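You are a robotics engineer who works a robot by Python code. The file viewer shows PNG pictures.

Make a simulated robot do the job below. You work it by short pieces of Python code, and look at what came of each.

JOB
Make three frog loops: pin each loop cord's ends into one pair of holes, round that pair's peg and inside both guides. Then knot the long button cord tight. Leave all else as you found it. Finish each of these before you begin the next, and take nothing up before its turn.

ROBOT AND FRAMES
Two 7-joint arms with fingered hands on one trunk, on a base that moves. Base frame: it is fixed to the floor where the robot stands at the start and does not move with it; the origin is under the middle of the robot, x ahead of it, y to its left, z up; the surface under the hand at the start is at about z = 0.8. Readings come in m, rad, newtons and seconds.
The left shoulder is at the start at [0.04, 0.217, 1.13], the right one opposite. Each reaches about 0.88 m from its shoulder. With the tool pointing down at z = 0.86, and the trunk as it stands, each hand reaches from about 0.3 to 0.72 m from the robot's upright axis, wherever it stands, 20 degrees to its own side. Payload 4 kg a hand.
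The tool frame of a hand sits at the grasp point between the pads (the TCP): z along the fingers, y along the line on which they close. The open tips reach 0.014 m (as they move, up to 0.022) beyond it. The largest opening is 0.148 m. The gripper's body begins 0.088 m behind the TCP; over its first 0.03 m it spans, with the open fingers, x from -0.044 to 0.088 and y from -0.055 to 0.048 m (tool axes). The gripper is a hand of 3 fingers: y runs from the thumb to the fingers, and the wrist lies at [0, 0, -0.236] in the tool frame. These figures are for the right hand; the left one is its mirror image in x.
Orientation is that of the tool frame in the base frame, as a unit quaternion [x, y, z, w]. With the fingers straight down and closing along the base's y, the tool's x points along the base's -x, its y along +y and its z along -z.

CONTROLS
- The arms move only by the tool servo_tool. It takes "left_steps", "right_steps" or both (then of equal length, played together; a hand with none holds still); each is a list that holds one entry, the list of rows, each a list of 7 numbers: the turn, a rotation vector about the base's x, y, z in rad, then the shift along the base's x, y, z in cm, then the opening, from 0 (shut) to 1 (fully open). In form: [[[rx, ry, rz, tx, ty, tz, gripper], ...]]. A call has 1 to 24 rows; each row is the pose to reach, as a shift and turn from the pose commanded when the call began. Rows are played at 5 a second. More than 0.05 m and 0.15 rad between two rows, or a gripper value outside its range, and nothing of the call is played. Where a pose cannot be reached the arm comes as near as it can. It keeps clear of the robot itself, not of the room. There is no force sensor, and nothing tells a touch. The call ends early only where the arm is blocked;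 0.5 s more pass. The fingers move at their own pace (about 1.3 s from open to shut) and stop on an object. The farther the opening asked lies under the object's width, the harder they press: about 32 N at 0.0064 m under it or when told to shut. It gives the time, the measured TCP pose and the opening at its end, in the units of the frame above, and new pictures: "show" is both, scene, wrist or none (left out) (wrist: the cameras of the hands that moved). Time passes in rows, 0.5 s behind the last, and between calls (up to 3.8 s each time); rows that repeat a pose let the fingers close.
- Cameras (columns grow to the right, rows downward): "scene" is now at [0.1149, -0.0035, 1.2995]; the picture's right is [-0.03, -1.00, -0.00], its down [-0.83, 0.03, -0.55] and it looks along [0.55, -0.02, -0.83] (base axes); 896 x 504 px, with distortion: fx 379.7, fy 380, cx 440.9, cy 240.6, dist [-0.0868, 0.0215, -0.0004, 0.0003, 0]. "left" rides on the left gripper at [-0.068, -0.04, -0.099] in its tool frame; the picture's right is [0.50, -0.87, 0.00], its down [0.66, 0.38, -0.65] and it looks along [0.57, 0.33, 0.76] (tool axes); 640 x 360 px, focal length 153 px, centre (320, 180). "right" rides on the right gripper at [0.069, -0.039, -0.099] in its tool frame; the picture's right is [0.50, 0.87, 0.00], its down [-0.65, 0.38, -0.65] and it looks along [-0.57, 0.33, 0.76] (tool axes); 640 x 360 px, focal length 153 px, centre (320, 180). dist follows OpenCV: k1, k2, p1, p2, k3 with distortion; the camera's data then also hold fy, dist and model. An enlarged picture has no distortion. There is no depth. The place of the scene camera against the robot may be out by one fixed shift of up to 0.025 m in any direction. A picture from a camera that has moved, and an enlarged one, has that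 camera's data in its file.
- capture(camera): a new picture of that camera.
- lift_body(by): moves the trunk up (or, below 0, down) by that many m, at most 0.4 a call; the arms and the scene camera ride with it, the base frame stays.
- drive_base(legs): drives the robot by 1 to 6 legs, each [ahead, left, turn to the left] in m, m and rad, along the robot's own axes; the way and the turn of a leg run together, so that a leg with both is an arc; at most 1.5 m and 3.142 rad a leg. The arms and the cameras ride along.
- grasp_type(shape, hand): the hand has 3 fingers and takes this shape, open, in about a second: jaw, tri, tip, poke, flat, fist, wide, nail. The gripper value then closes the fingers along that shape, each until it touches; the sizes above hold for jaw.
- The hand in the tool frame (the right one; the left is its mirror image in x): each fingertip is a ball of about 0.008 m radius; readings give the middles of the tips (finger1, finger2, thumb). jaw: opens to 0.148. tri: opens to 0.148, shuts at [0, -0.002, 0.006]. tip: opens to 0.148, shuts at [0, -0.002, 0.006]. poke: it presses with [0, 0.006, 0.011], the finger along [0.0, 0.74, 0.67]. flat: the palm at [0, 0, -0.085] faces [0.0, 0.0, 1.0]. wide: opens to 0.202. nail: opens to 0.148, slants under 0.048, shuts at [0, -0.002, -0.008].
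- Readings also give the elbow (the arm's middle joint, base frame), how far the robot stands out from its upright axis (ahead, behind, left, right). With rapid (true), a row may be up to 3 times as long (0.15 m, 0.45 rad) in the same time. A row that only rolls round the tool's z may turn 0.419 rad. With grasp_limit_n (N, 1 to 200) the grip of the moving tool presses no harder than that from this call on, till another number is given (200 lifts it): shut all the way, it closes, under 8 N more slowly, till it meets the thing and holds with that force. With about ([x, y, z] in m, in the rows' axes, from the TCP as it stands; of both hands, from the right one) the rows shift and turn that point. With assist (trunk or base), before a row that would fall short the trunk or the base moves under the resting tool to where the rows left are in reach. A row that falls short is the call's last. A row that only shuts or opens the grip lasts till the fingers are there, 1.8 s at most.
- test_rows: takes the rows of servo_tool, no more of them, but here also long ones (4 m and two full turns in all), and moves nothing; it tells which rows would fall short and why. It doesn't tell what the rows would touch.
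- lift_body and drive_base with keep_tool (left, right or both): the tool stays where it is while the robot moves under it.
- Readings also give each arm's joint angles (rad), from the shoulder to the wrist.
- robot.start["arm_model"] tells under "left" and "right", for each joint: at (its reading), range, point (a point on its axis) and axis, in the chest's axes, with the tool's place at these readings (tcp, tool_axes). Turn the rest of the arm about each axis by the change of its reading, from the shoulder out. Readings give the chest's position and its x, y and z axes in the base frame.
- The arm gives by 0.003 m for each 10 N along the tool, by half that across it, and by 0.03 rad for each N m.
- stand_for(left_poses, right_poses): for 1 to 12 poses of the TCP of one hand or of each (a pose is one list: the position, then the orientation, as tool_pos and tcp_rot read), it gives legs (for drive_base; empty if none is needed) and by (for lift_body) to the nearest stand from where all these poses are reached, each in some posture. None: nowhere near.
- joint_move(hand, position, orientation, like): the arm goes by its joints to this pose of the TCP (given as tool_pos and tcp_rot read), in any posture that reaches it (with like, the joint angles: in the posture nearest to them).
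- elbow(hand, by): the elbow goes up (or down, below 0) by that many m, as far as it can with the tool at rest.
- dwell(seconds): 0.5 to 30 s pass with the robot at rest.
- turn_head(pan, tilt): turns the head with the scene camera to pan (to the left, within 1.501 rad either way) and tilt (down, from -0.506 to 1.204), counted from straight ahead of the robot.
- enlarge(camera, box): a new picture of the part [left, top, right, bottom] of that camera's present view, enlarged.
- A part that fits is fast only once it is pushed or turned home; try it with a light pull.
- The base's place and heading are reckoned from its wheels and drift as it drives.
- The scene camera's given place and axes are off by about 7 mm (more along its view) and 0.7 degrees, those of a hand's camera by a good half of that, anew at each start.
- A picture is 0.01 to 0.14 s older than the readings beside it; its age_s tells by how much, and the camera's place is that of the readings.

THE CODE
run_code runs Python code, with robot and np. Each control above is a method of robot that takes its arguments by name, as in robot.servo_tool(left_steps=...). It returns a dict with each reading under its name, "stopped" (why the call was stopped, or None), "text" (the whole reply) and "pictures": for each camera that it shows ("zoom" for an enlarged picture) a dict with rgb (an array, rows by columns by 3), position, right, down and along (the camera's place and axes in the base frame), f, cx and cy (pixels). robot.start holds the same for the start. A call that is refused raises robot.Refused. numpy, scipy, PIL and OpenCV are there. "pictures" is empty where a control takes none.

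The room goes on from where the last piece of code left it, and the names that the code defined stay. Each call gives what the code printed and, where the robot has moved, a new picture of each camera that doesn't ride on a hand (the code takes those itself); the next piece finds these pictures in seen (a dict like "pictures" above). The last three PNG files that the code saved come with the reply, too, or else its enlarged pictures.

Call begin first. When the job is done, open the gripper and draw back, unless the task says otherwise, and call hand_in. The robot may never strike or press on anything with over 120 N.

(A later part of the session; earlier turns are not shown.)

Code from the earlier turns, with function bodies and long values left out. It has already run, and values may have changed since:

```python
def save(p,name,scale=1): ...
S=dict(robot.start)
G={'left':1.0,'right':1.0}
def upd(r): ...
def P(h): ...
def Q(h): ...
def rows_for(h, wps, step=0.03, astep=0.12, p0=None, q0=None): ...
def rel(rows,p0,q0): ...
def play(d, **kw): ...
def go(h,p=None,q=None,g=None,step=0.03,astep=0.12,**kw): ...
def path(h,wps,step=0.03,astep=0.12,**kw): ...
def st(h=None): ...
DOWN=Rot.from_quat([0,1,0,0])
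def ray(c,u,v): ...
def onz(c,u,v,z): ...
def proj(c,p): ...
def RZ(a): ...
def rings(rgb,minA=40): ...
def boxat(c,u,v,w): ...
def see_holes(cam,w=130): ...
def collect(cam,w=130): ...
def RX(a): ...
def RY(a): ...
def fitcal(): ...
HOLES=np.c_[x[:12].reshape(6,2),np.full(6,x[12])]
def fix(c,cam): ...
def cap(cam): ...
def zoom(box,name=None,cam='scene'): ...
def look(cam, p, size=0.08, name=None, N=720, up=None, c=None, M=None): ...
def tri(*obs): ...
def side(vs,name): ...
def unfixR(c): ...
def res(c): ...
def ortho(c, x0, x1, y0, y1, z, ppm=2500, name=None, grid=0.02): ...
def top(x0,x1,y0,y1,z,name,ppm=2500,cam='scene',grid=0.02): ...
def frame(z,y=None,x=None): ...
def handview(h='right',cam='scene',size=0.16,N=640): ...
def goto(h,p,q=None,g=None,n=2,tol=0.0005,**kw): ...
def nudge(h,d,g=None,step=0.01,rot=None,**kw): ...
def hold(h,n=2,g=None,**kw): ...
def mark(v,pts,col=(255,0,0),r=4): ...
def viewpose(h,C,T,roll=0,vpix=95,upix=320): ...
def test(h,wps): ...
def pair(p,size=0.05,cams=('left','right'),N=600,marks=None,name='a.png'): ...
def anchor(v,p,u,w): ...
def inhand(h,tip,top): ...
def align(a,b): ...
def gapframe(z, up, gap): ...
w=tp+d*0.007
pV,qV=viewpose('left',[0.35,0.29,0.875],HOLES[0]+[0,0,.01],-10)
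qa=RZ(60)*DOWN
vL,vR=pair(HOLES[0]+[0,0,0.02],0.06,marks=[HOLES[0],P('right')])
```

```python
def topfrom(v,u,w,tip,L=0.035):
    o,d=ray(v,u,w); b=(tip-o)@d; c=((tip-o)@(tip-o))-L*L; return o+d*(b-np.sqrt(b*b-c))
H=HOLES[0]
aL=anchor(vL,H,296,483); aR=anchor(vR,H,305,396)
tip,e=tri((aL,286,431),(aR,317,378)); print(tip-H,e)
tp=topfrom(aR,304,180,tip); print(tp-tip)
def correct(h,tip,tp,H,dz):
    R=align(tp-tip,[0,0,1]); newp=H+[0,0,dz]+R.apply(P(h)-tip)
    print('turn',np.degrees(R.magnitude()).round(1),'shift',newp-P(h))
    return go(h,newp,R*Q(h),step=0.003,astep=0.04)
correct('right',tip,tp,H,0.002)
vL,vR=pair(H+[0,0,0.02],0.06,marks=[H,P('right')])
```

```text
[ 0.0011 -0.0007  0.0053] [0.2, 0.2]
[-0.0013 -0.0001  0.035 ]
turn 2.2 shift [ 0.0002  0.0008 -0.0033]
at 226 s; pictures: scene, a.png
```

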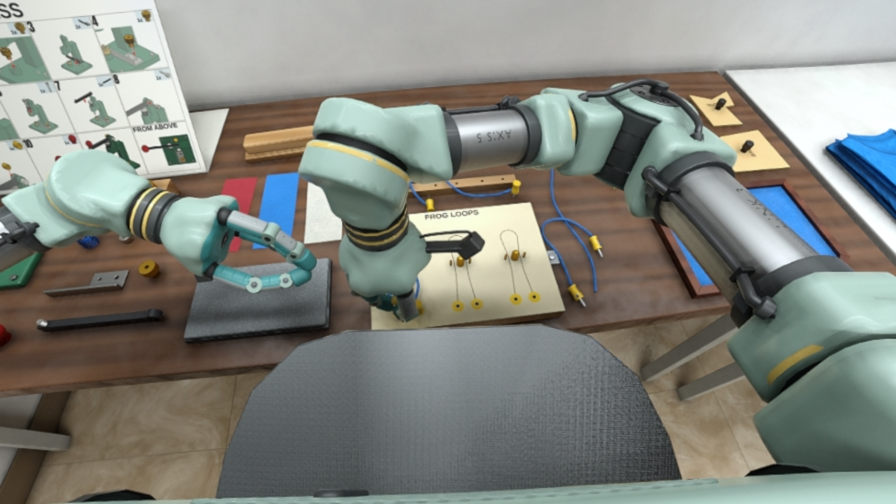

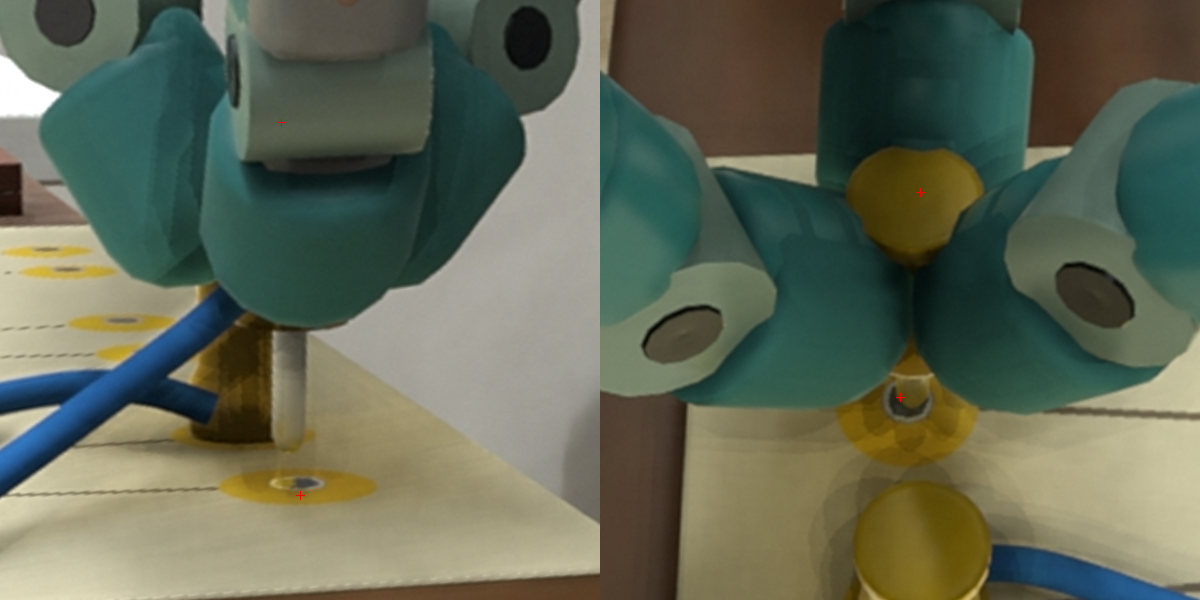

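```python
aL=anchor(vL,H,296,483); aR=anchor(vR,H,307,401)
tip,e=tri((aL,289,450),(aR,314,397)); d=tip-H; print(d,e)
nudge('right',[-d[0],-d[1],-0.001])
nudge('right',[0,0,-0.007],step=0.002); st('right')
vL,vR=pair(H+[0,0,0.02],0.06,marks=[H,P('right')])
```

```text
[ 0.0007 -0.0012  0.0032] [0.1, 0.1]
right [0.3136 0.0605 0.8498] [-0.4992  0.8663  0.006  -0.016 ] w 0.0 j [1.321, 0.044, -1.452, 2.046, -2.501, 2.213, 1.714] el [0.3959, -0.2037, 1.0361]
t 227.6
at 228 s; pictures: scene, a.png
```

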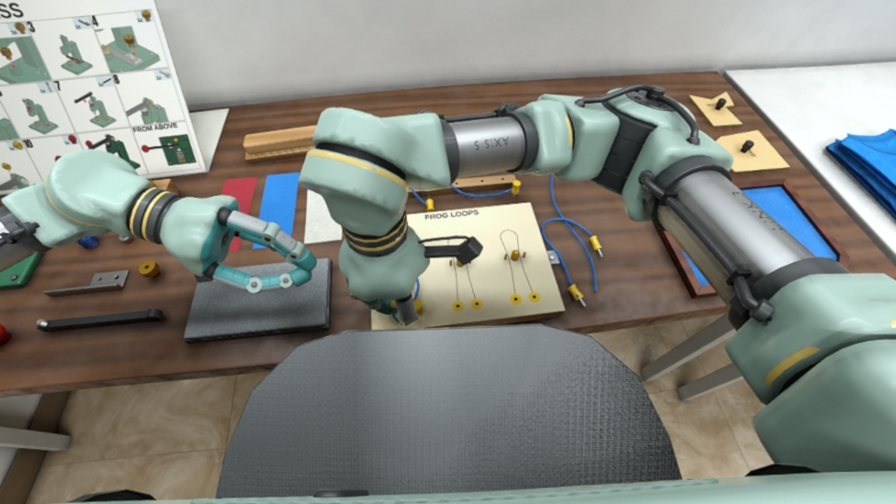

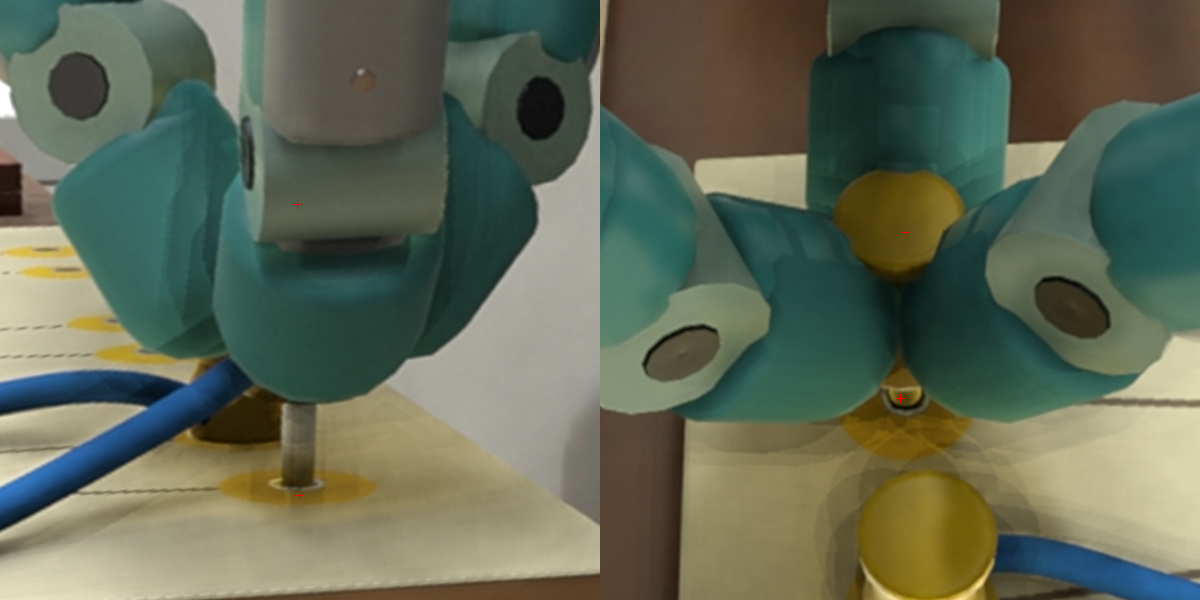

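```python
vs=[]
nudge('right',[0,0,-0.0115],step=0.002); st('right'); vs.append(look('left',H+[0,0,0.012],0.04,N=400))
for i in range(2):
    nudge('right',[0,0,0.0025],step=0.001); st('right'); vs.append(look('left',H+[0,0,0.012],0.04,N=400))
side(vs,'a.png')
```

```text
right [0.3134 0.0607 0.8405] [-0.4992  0.8663  0.005  -0.017 ] w 0.0 j [1.306, 0.045, -1.468, 2.035, -2.513, 2.196, 1.71] el [0.3948, -0.2032, 1.0312]
t 229.1
right [0.3134 0.0606 0.8406] [-0.5011  0.8652  0.006  -0.017 ] w 0.0 j [1.306, 0.047, -1.468, 2.039, -2.513, 2.196, 1.712] el [0.3948, -0.2032, 1.0312]
t 229.8
right [0.3136 0.0603 0.841 ] [-0.4999  0.8659  0.006  -0.018 ] w 0.0 j [1.306, 0.049, -1.468, 2.04, -2.512, 2.197, 1.714] el [0.3948, -0.2032, 1.0312]
t 230.6
at 231 s; pictures: scene, a.png
```

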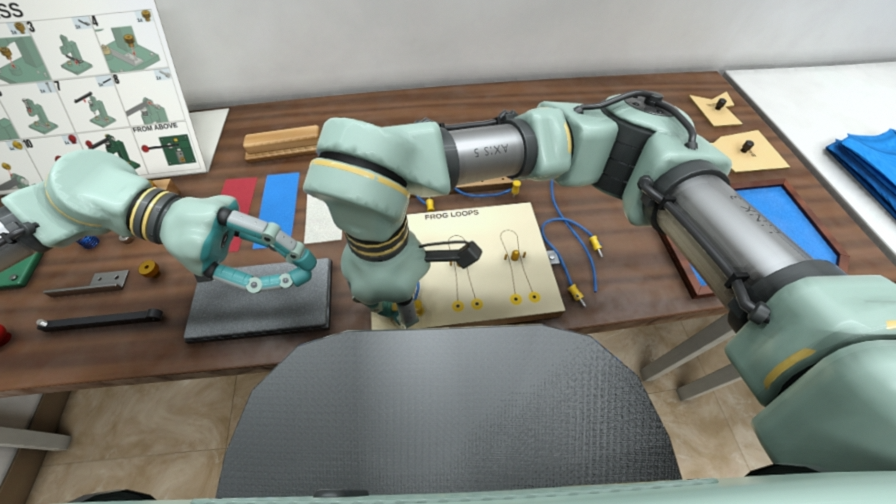

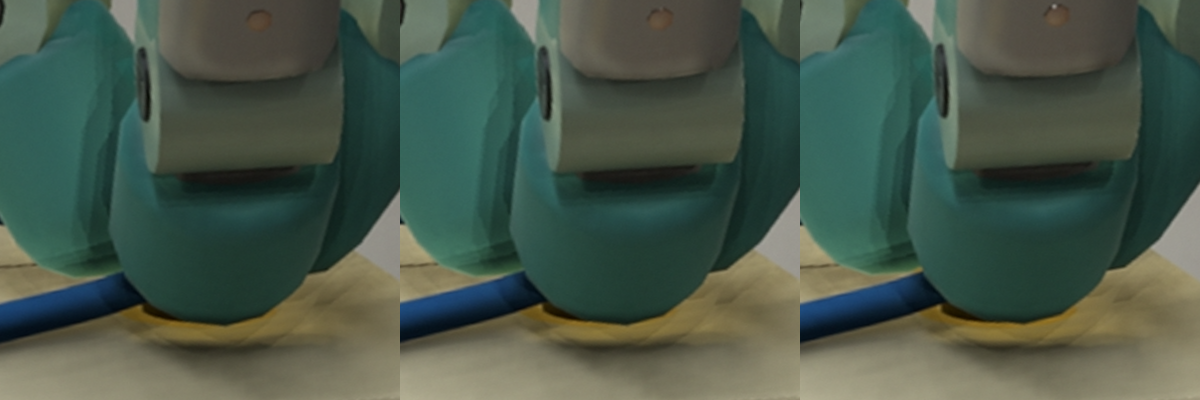

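```python
nudge('right',[0,0,-0.0045],step=0.002); st('right')
nudge('right',[0,0,0.002],step=0.002)
hold('right',3,0.11); st('right')
nudge('right',[0,0,0.04],step=0.01); st('right')
go('right',[0.40,-0.2,0.97],RZ(60)*DOWN)
save(look('left',[0.37,0.06,0.83],0.18,N=900,M=500),'b.png')
_=top(0.29,0.50,-0.04,0.17,0.822,'a.png',ppm=3800)
```

```text
right [0.3142 0.0597 0.8414] [-0.4992  0.8663  0.007  -0.019 ] w 0.0 j [1.304, 0.049, -1.464, 2.04, -2.51, 2.194, 1.714] el [0.3943, -0.207, 1.0305]
t 231.5
right [0.3124 0.0607 0.8409] [-0.4999  0.8658  0.009  -0.02  ] w 0.0171 j [1.302, 0.049, -1.466, 2.04, -2.508, 2.196, 1.716] el [0.3969, -0.205, 1.0298]
t 233.4
right [0.3129 0.0594 0.8815] [-0.4999  0.8658  0.009  -0.02  ] w 0.0171 j [1.379, 0.038, -1.4, 2.054, -2.438, 2.246, 1.714] el [0.4013, -0.2008, 1.0562]
t 234.7
at 237 s; pictures: scene, b.png, a.png
```

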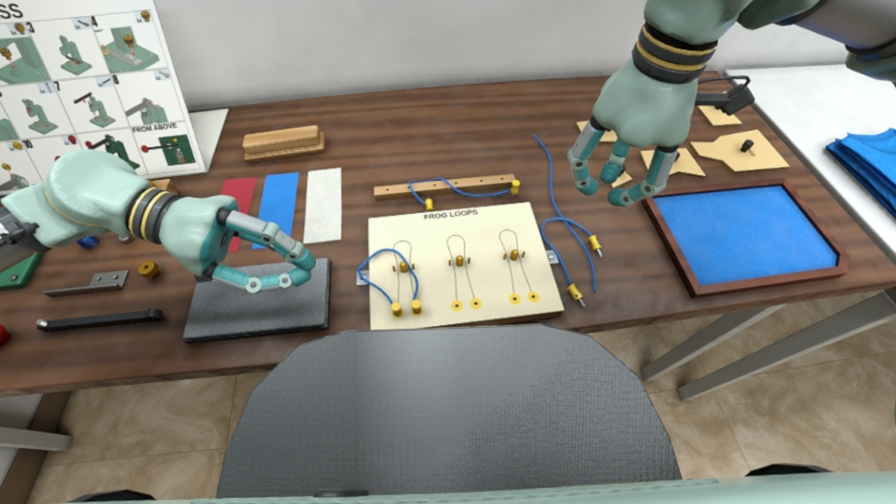

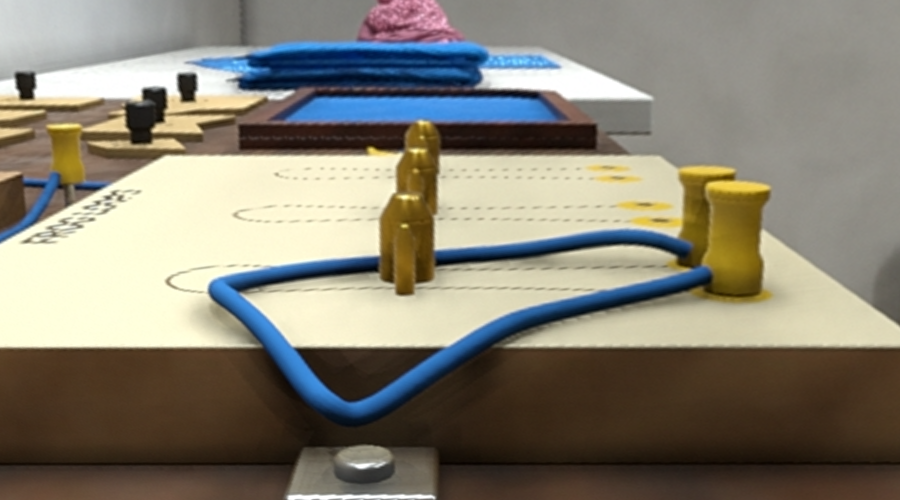

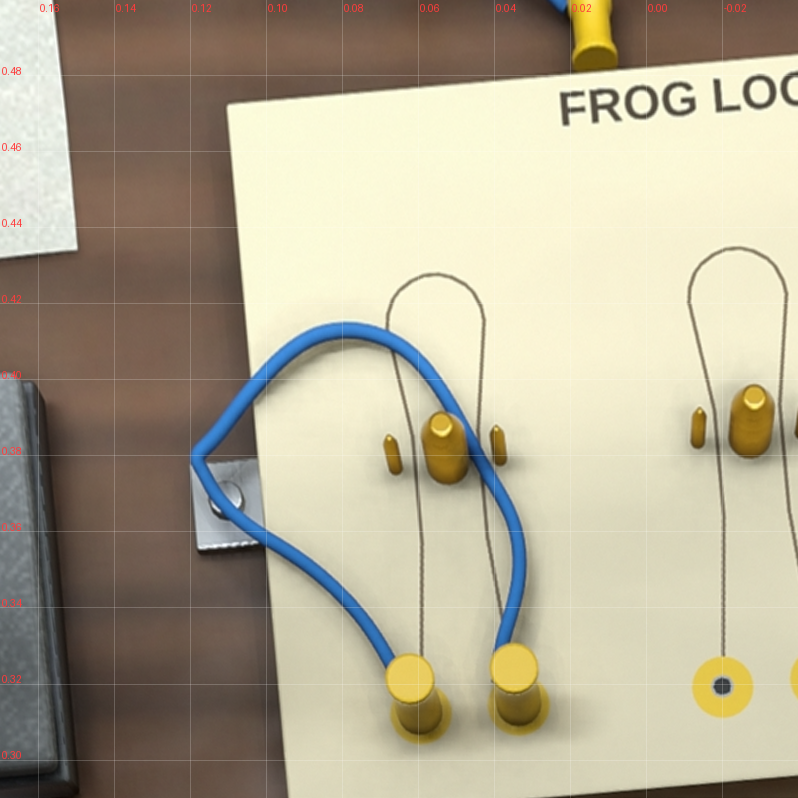

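```python
VB=HOLES[0]-HOLES[5]; VB/=np.linalg.norm(VB); UB=np.array([VB[1],-VB[0],0]); print(UB,VB)
def LP(k,u,v=0,z=0.82):
    o=HOLES[2*k:2*k+2].mean(0); p=o+UB*u+VB*v; p[2]=z; return p
print(LP(2,0.0655))
wps=[(P('left')+[0.02,0,0.06],None,0),([0.42,0.13,0.95],RZ(60)*DOWN,0.1),([0.41,0.10,0.90],RZ(-56)*DOWN,0.12)]
print(test('left',wps)[:300])
path('left',wps); 
goto('left',[0.4075,0.091,0.862],RZ(-56)*DOWN,0.12,n=1); st('left')
vL,vS=pair([0.4075,0.091,0.825],0.09,cams=('left','scene'),marks=[[0.4075,0.091,0.823],P('left')])
```

```text
[0.9962 0.0869 0.    ] [-0.0869  0.9962  0.    ]
[ 0.3934 -0.1072  0.82  ]
every row is in reach
left fingertips at the last pose, as now bent (base frame): [[0.417, 0.097, 0.892], [0.41, 0.106, 0.891], [0.406, 0.097, 0.892]]
left [0.408  0.0905 0.8624] [ 0.4718  0.8817 -0.001   0.001 ] w 0.018 j [1.705, 0.492, -1.819, 2.08, -2.039, 1.611, -1.461] el [0.3758, 0.365, 1.161]
t 247.0
at 247 s; pictures: scene, a.png
```

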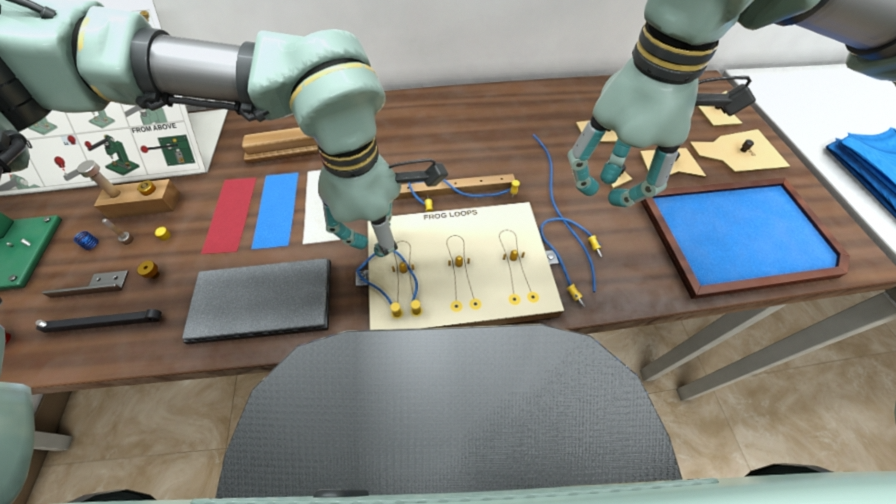

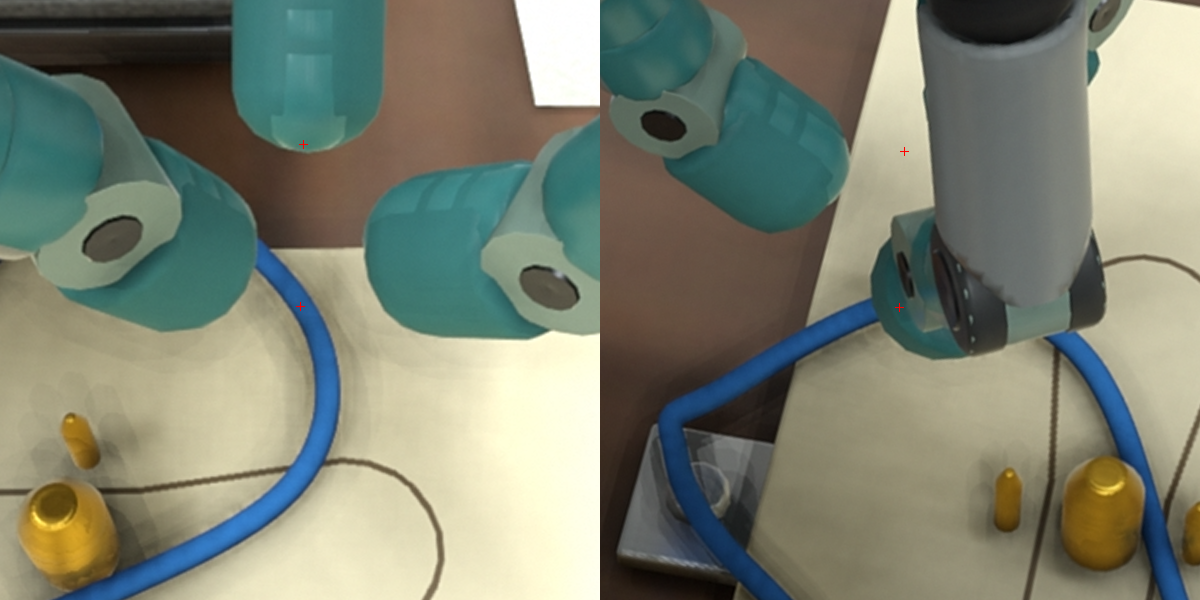

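```python
go('left',P('left')+[0.0005,-0.0005,-0.004],RZ(-68)*DOWN,0.10)
nudge('left',[0,0,-0.0215],step=0.005); st('left')
hold('left',4,0.0,grasp_limit_n=10); print(S['left_fingertips'])
nudge('left',[0.002,-0.003,0.028],step=0.005); st('left'); print(S['left_fingertips'])
vL,vS=pair([0.38,0.07,0.835],0.18,cams=('left','scene'))
```

```text
left [0.4095 0.091  0.8392] [ 0.5572  0.8304 -0.002   0.    ] w 0.0155 j [1.681, 0.48, -1.869, 2.066, -2.061, 1.552, -1.634] el [0.375, 0.3622, 1.1484]
t 249.5
[[-0.0054, 0.0047, 0.0077], [0.0054, 0.0048, 0.0079], [-0.0004, -0.0056, 0.0071]]
left [0.409  0.0879 0.8666] [ 0.5572  0.8304 -0.002   0.    ] w 0.0001 j [1.733, 0.48, -1.84, 2.07, -2.007, 1.585, -1.656] el [0.3755, 0.3593, 1.1683]
t 252.9
[[-0.0055, 0.0037, 0.0072], [0.0049, 0.0042, 0.0071], [0.0008, -0.0059, 0.007]]
at 254 s; pictures: scene, a.png
```

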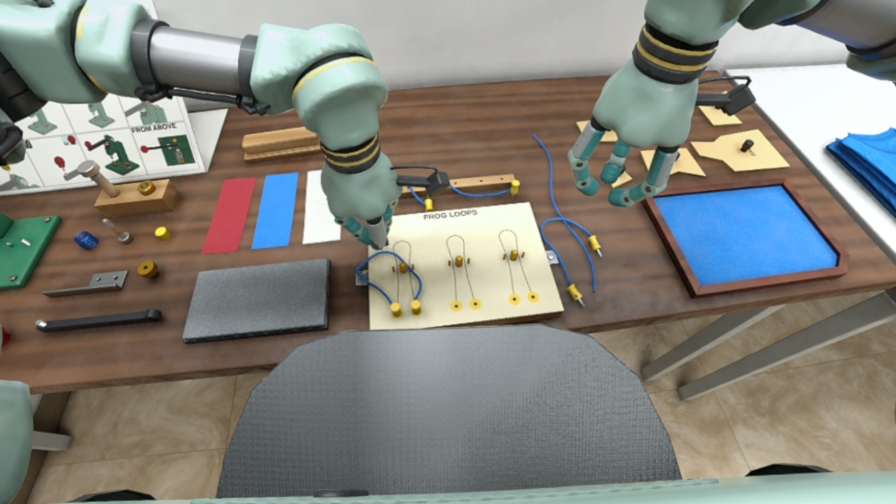

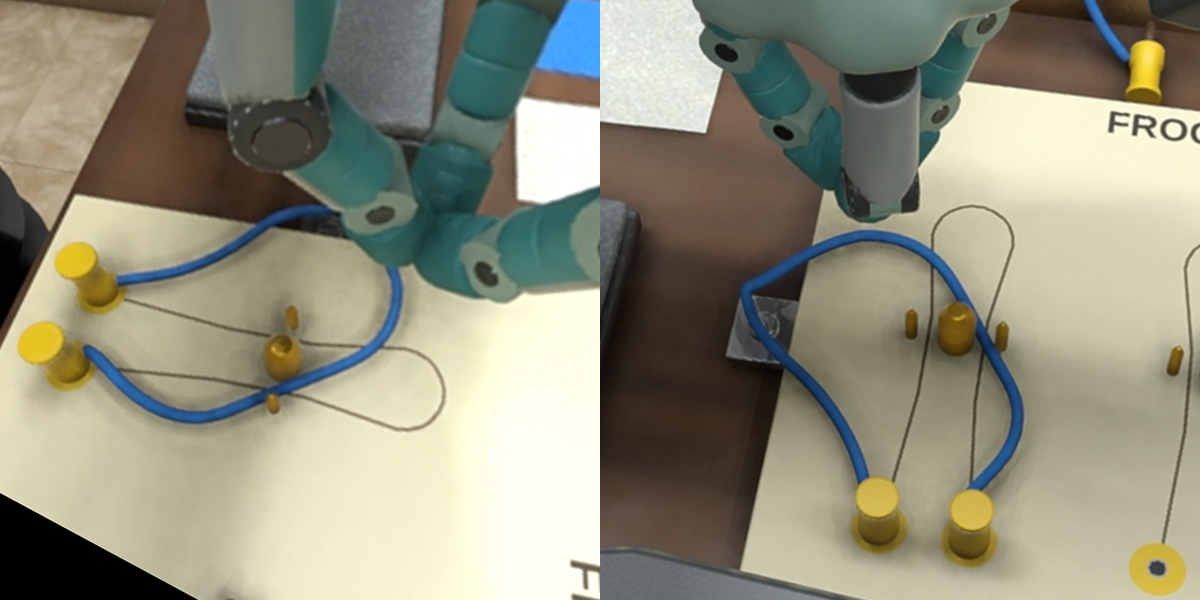

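```python
hold('left',3,0.10)
goto('left',[0.4065,0.090,0.845],RZ(-68)*DOWN,n=1,step=0.01); st('left')
nudge('left',[0,0,0.8338-P('left')[2]],step=0.004); st('left')
hold('left',4,0.0,grasp_limit_n=10); st('left'); print(S['left_fingertips'])
nudge('left',[0.002,-0.003,0.028],step=0.005); st('left'); print(S['left_fingertips'])
vL,vS=pair([0.38,0.07,0.835],0.18,cams=('left','scene'))
```

```text
left [0.4054 0.089  0.8456] [0.5579 0.8299 0.     0.002 ] w 0.0151 j [1.693, 0.478, -1.866, 2.084, -2.059, 1.559, -1.62] el [0.3754, 0.3606, 1.156]
t 259.2
left [0.4075 0.0897 0.8371] [0.5579 0.8299 0.     0.002 ] w 0.0159 j [1.677, 0.476, -1.874, 2.08, -2.077, 1.548, -1.613] el [0.374, 0.3596, 1.1477]
t 260.0
left [0.407  0.0887 0.8397] [0.5579 0.8299 0.001  0.004 ] w 0.0002 j [1.681, 0.476, -1.873, 2.08, -2.075, 1.548, -1.613] el [0.377, 0.3586, 1.1521]
t 261.4
[[-0.0062, 0.0041, 0.0085], [0.0053, 0.0028, 0.008], [0.0001, -0.0067, 0.0074]]
left [0.4085 0.0864 0.8619] [0.5579 0.8299 0.     0.002 ] w 0.0002 j [1.724, 0.473, -1.847, 2.079, -2.023, 1.576, -1.635] el [0.3755, 0.358, 1.1644]
t 263.3
[[-0.0051, 0.003, 0.0071], [0.0063, 0.0031, 0.0073], [-0.0006, -0.0052, 0.0069]]
at 264 s; pictures: scene, a.png
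```

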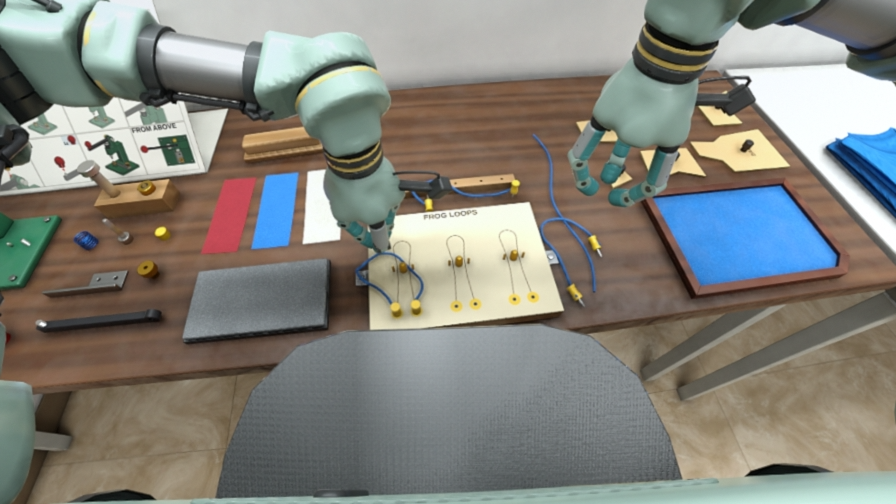

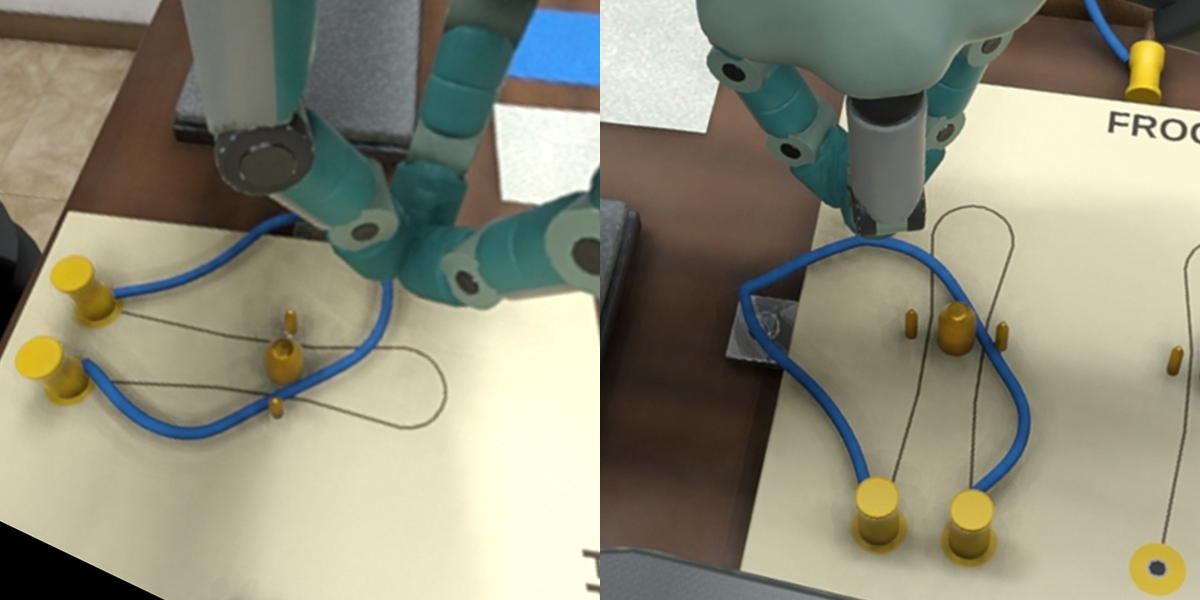

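```python
hold('left',3,0.12)
hold('right',2,0.0)
p,q=viewpose('right',[0.50,-0.10,0.865],[0.407,0.09,0.825],0)
print(p,q.apply([0,0,1]),p-q.apply([0,0,0.236]),test('right',[(p+[0,-0.03,.06],q,0),(p,q,0)])[:200])
p,q=viewpose('right',[0.46,-0.13,0.872],[0.407,0.09,0.825],0)
print(p,q.apply([0,0,1]),p-q.apply([0,0,0.236]),test('right',[(p+[0,-0.03,.06],q,0),(p,q,0)])[:200])
path('right',[(p+[0,-0.03,.06],q,0),(p,q,0)]); st('right')
goto('left',[0.4055,0.089,0.845],RZ(-68)*DOWN,n=1,step=0.01); st('left')
nudge('left',[0,0,0.8358-P('left')[2]],step=0.004); st('left')
c0=np.array([0.4055,0.089,0.83]); vs=[look('right',c0,0.05,N=420)]
hold('left',4,0.0,grasp_limit_n=200); st('left'); print(S['left_fingertips']); vs.append(look('right',c0,0.05,N=420))
nudge('left',[0,0,0.006],step=0.002); st('left'); print(S['left_fingertips']); vs.append(look('right',c0,0.05,N=420))
side(vs,'a.png')
```

```text
[0.4496 0.0035 0.8956] [-0.4083  0.8286 -0.383 ] [ 0.5459 -0.1921  0.9859] every row is in reach
right fingertips at the last pose, as now bent (base frame): [[0.441, 0.003, 0.89], [0.444, 0.009, 0.898], [0.451, 0.009, 0.89]]
[ 0.4331 -0.0175  0.9005] [-0.2171  0.8907 -0.3994] [ 0.4843 -0.2277  0.9948] every row is in reach
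right fingertips at the last pose, as now bent (base frame): [[0.425, -0.016, 0.894], [0.429, -0.011, 0.903], [0.436, -0.013, 0.895]]
right [ 0.4295 -0.0152  0.9008] [-0.5002  0.6693  0.5042  0.2181] w 0.0 j [0.791, 0.606, -0.789, 1.794, -1.621, 1.436, 0.698] el [0.2761, -0.4071, 0.918]
t 273.0
left [0.4045 0.0883 0.844 ] [0.5579 0.8299 0.     0.001 ] w 0.0173 j [1.693, 0.476, -1.868, 2.087, -2.059, 1.555, -1.614] el [0.3753, 0.3622, 1.1563]
t 274.5
left [0.4059 0.0888 0.8367] [0.5568 0.8307 0.     0.003 ] w 0.0172 j [1.679, 0.475, -1.876, 2.079, -2.07, 1.546, -1.613] el [0.3764, 0.3574, 1.1499]
t 275.4
left [0.4064 0.0884 0.8392] [0.5568 0.8307 0.     0.003 ] w 0.0 j [1.681, 0.475, -1.874, 2.079, -2.07, 1.548, -1.613] el [0.3764, 0.3574, 1.1499]
t 277.0
[[-0.0041, 0.0027, 0.007], [0.0043, 0.0038, 0.0075], [0.0, -0.004, 0.0063]]
left [0.406  0.0887 0.844 ] [0.5568 0.8307 0.     0.002 ] w 0.0 j [1.691, 0.476, -1.869, 2.082, -2.058, 1.553, -1.618] el [0.3757, 0.3576, 1.1567]
t 278.2
[[-0.0059, 0.0034, 0.0074], [0.0043, 0.0038, 0.0075], [-0.0003, -0.0052, 0.0068]]
at 279 s; pictures: scene, a.png
```

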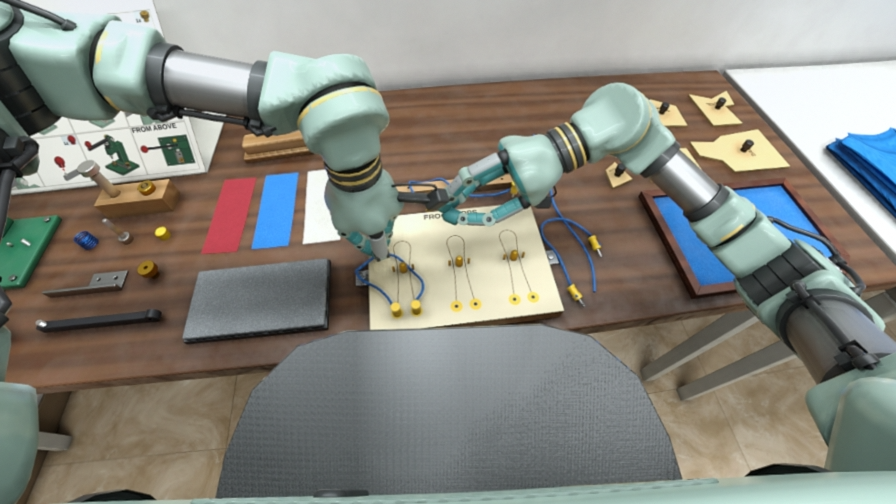

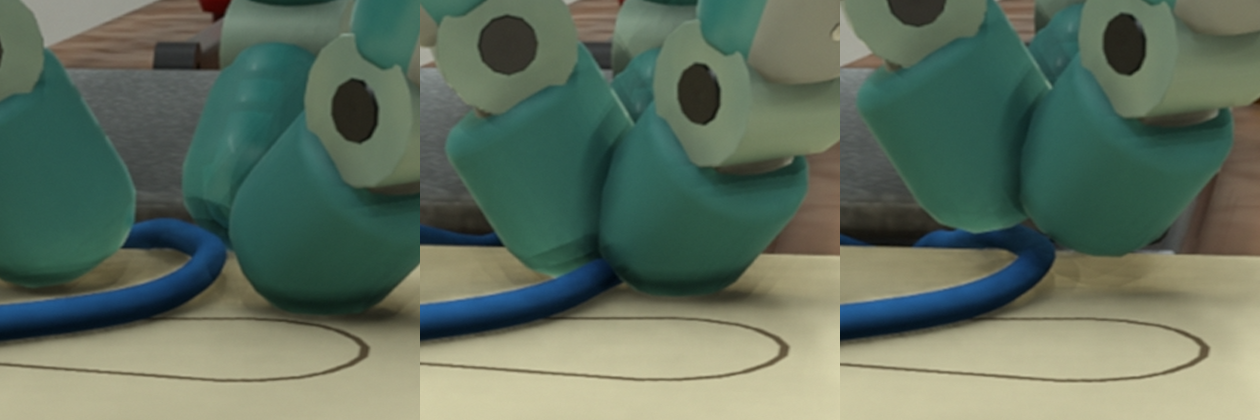

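```python
nudge('right',[0.005,-0.02,0])
def trial(h,view,xy,zc,gopen,gclose,lim=200,zs=0.8375,lift=0.006,name='a.png'):
    hold(h,3,gopen)
    goto(h,[xy[0],xy[1],zs+0.007],None,n=1,step=0.01)
    nudge(h,[0,0,zc-P(h)[2]],step=0.004); print('down',P(h),S[h+'_fingertips'])
    c0=np.array([xy[0],xy[1],zs-0.008]); vs=[look(view,c0,0.05,N=420)]
    hold(h,4,gclose,grasp_limit_n=lim); print('shut',P(h),S[h+'_grip_width'],S[h+'_fingertips']); vs.append(look(view,c0,0.05,N=420))
    nudge(h,[0,0,zs-zc+lift],step=0.002); print('lift',P(h),S[h+'_grip_width'],S[h+'_fingertips']); vs.append(look(view,c0,0.05,N=420))
    side(vs,name)
trial('left','right',[0.4055,0.089],0.834,0.12,0.012)
```

```text
down [0.4061 0.0893 0.8362] [[-0.0147, 0.0081, 0.0065], [0.0141, 0.0076, 0.006], [-0.0002, -0.0171, 0.0064]]
shut [0.4056 0.088  0.8381] 0.0 [[-0.0052, 0.0024, 0.0061], [0.0047, 0.0037, 0.0071], [-0.0003, -0.0046, 0.0068]]
lift [0.4053 0.089  0.8437] 0.0 [[-0.0042, 0.0037, 0.0078], [0.0038, 0.004, 0.0067], [-0.0002, -0.0038, 0.0058]]
at 289 s; pictures: scene, a.png
```

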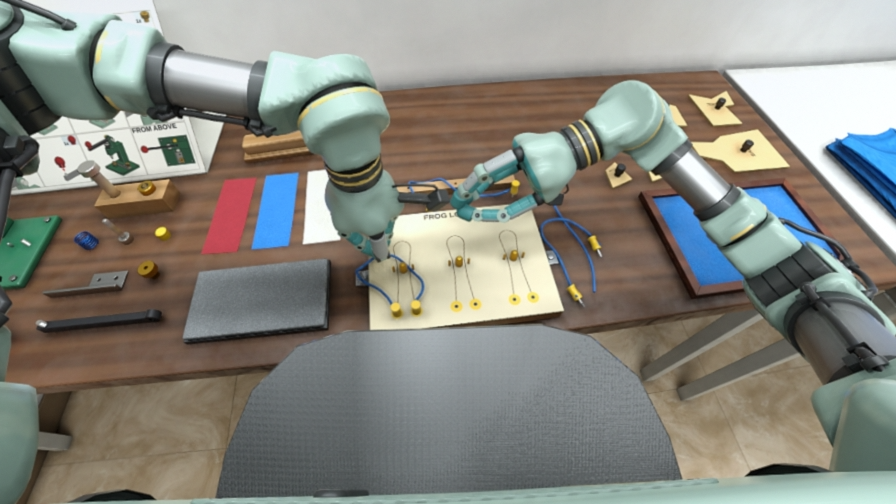

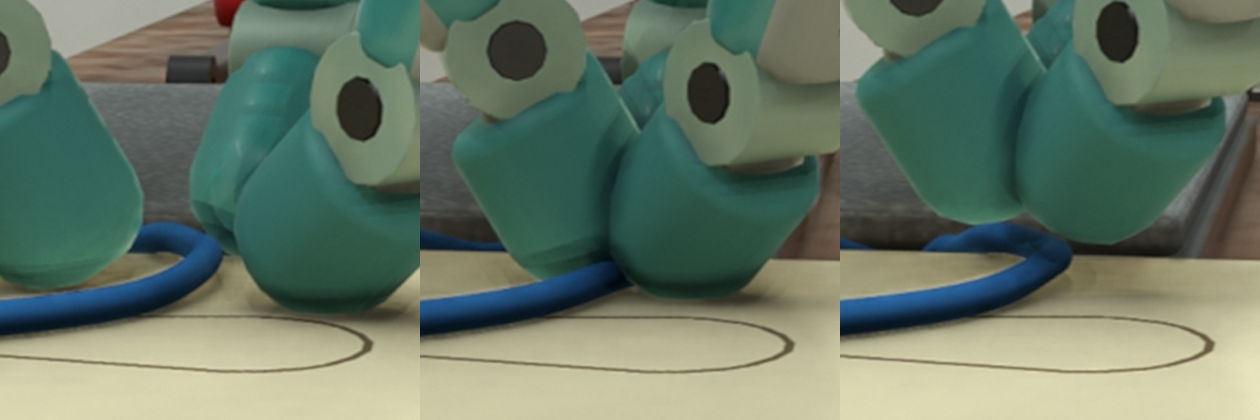

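```python
nudge('left',[0,0,0.04],step=0.01)
nudge('right',[0.005,-0.02,0])
upd(robot.grasp_type(shape='nail',hand='left')); G['left']=1
hold('left',4,0.10); print(S['left_fingertips'])
go('left',[0.4065,0.0885,0.85],RZ(-76)*DOWN)
vL,vS=pair([0.4065,0.0885,0.825],0.09,cams=('left','right'),marks=[[0.4065,0.0885,0.823],P('left')],name='b.png')
```

```text
[[-0.0127, 0.0081, -0.0081], [0.0131, 0.0073, -0.0079], [-0.0001, -0.0156, -0.0073]]
at 300 s; pictures: scene, b.png
```

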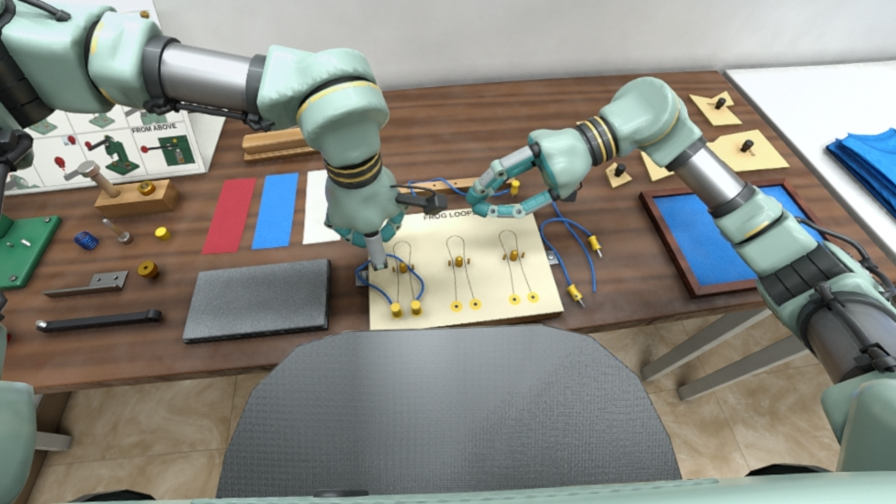

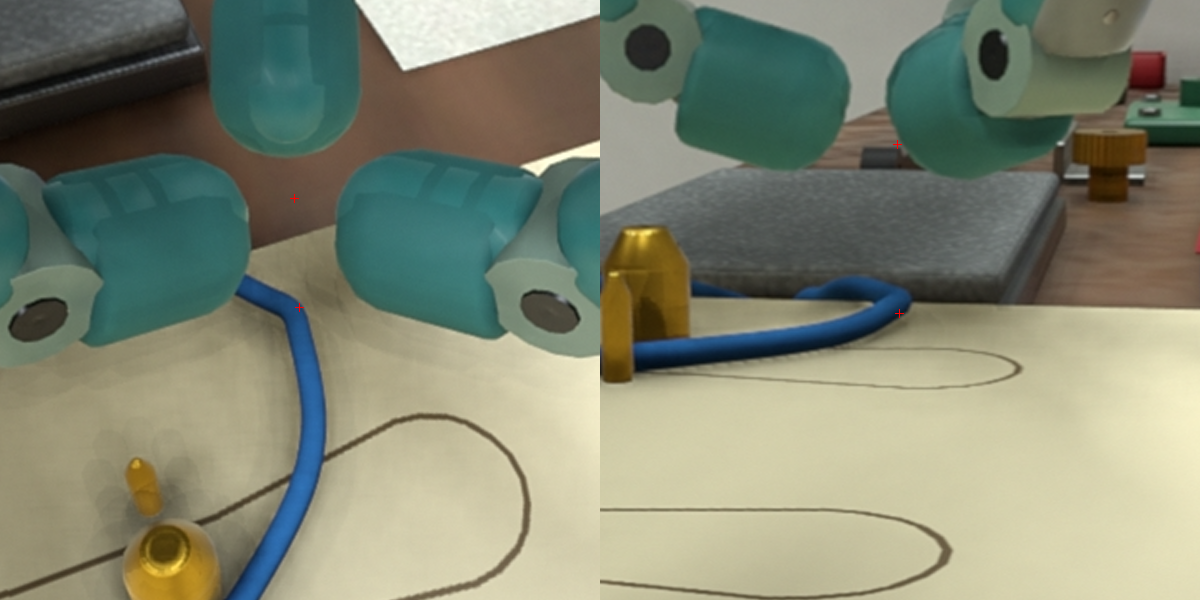

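```python
nudge('left',[0.0005,0.0005,0.830-P('left')[2]],step=0.005); st('left')
c0=np.array([0.4065,0.089,0.828]); vs=[]
nudge('left',[0,0,0.8240-P('left')[2]],step=0.003); st('left'); vs.append(look('right',c0,0.06,N=420))
hold('left',5,0.0,grasp_limit_n=5); print('shut',P('left'),S['left_grip_width'],S['left_fingertips']); vs.append(look('right',c0,0.06,N=420))
nudge('left',[0,0,0.010],step=0.004); print('lift',P('left'),S['left_fingertips']); vs.append(look('right',c0,0.06,N=420))
side(vs,'a.png')
```

```text
left [0.406  0.0904 0.8294] [ 0.6119  0.7909  0.001  -0.002 ] w 0.0143 j [1.681, 0.468, -1.904, 2.07, -2.065, 1.517, -1.738] el [0.3786, 0.3575, 1.1524]
t 300.8
left [0.406  0.0896 0.824 ] [ 0.6113  0.7914  0.     -0.001 ] w 0.0143 j [1.67, 0.468, -1.909, 2.066, -2.075, 1.51, -1.733] el [0.3795, 0.3564, 1.1469]
t 301.6
shut [0.4061 0.0907 0.8252] 0.0 [[-0.0051, 0.0036, -0.0071], [0.0068, 0.0044, -0.0046], [-0.0002, -0.0057, -0.0056]]
lift [0.4065 0.0904 0.8344] [[-0.0051, 0.0036, -0.0071], [0.0062, 0.0049, -0.0044], [-0.0002, -0.0057, -0.0056]]
at 305 s; pictures: scene, a.png
```

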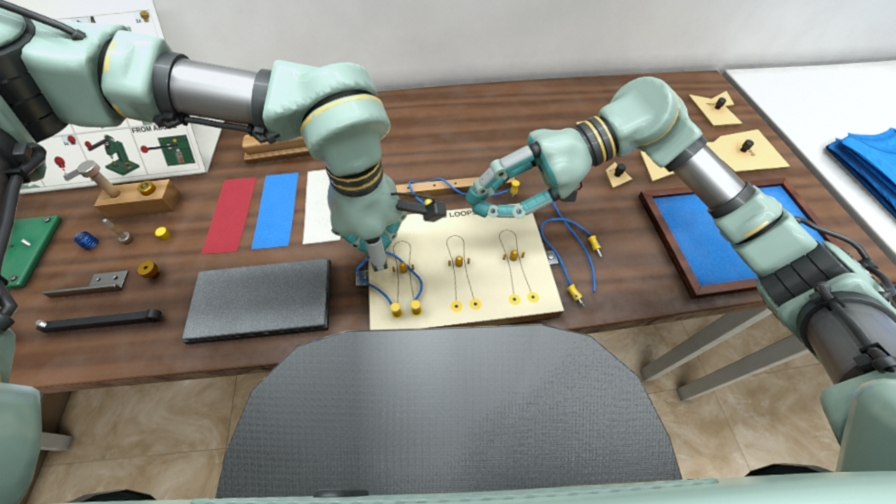

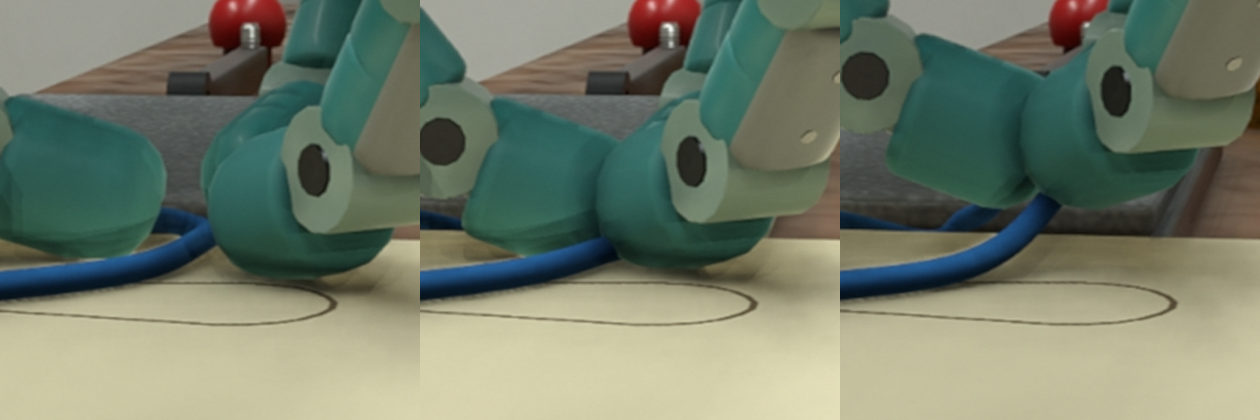

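```python
nudge('right',[0.0,-0.05,0.0])
path('left',[([0.408,0.088,0.858],None,0),(LP(0,0.105,0,0.862),RZ(-85)*DOWN,0)],step=0.005); st('left'); print(S['left_fingertips'])
vL,vS=pair(LP(0,0.06,0,0.835),0.16,cams=('left','scene'))
save(look('right',LP(0,0.06,0,0.835),0.18,N=900,M=500),'b.png')
```

```text
left [0.4196 0.0551 0.8604] [ 0.676   0.7369  0.     -0.001 ] w 0.0 j [1.726, 0.38, -1.848, 1.986, -1.99, 1.564, -1.936] el [0.389, 0.3259, 1.1705]
t 312.6
[[-0.0051, 0.0036, -0.0071], [0.0062, 0.0049, -0.0044], [-0.0002, -0.0057, -0.0056]]
at 313 s; pictures: scene, a.png, b.png
```

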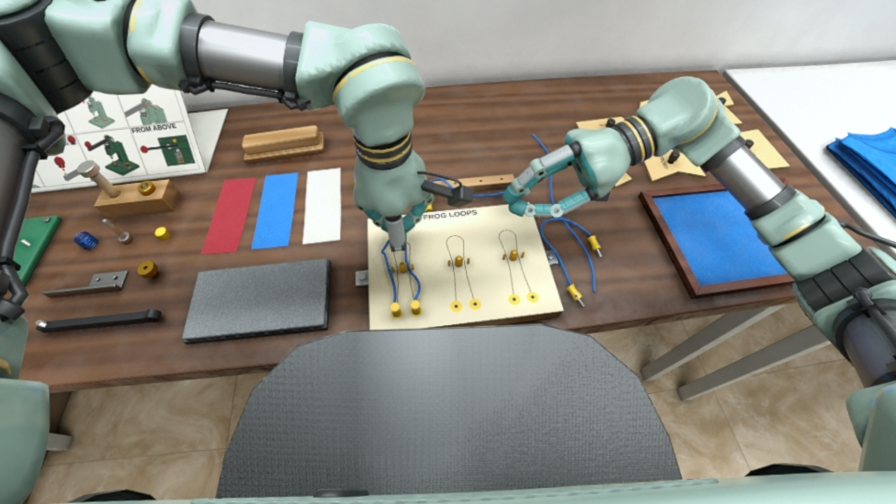

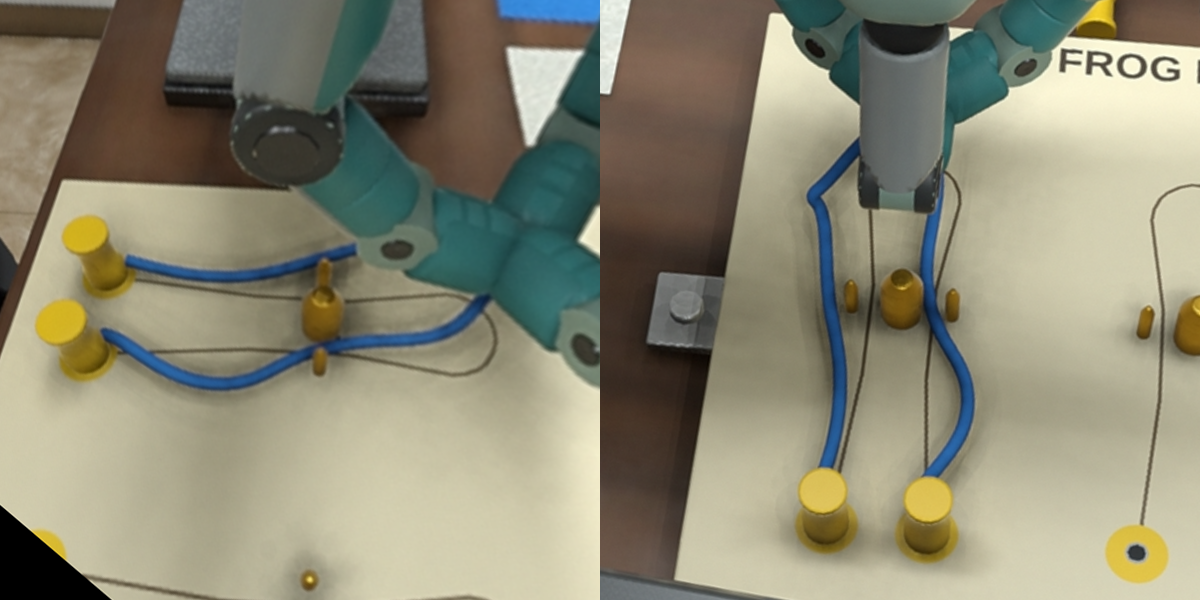

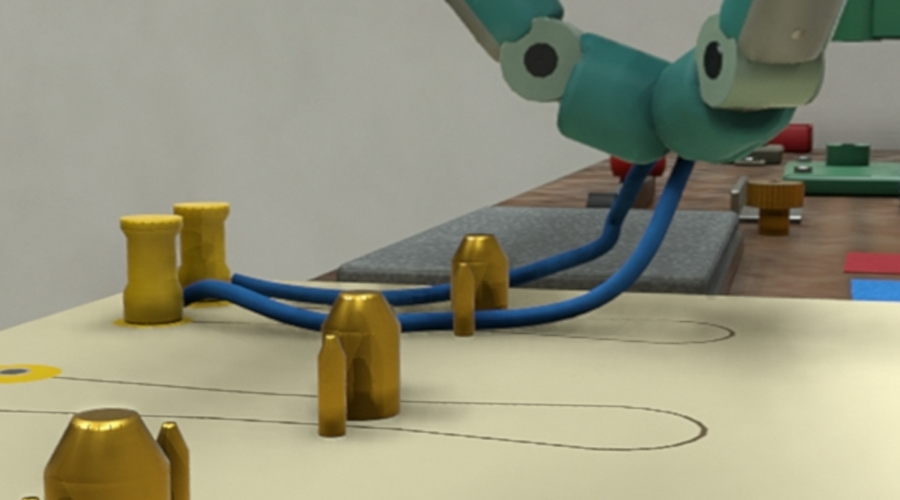

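```python
go('left',LP(0,0.104,0,0.884),None,step=0.004); st('left'); print(S['left_fingertips'])
vL,vS=pair(LP(0,0.06,0,0.835),0.16,cams=('left','scene'))
save(look('right',LP(0,0.06,0,0.845),0.18,N=900,M=500),'b.png')
```

```text
left [0.4167 0.057  0.885 ] [ 0.676   0.7369  0.     -0.001 ] w 0.0 j [1.772, 0.391, -1.824, 2.002, -1.95, 1.592, -1.953] el [0.3829, 0.3301, 1.1849]
t 314.2
[[-0.0051, 0.0036, -0.0071], [0.0062, 0.0049, -0.0044], [-0.0002, -0.0057, -0.0056]]
at 314 s; pictures: scene, a.png, b.png
```

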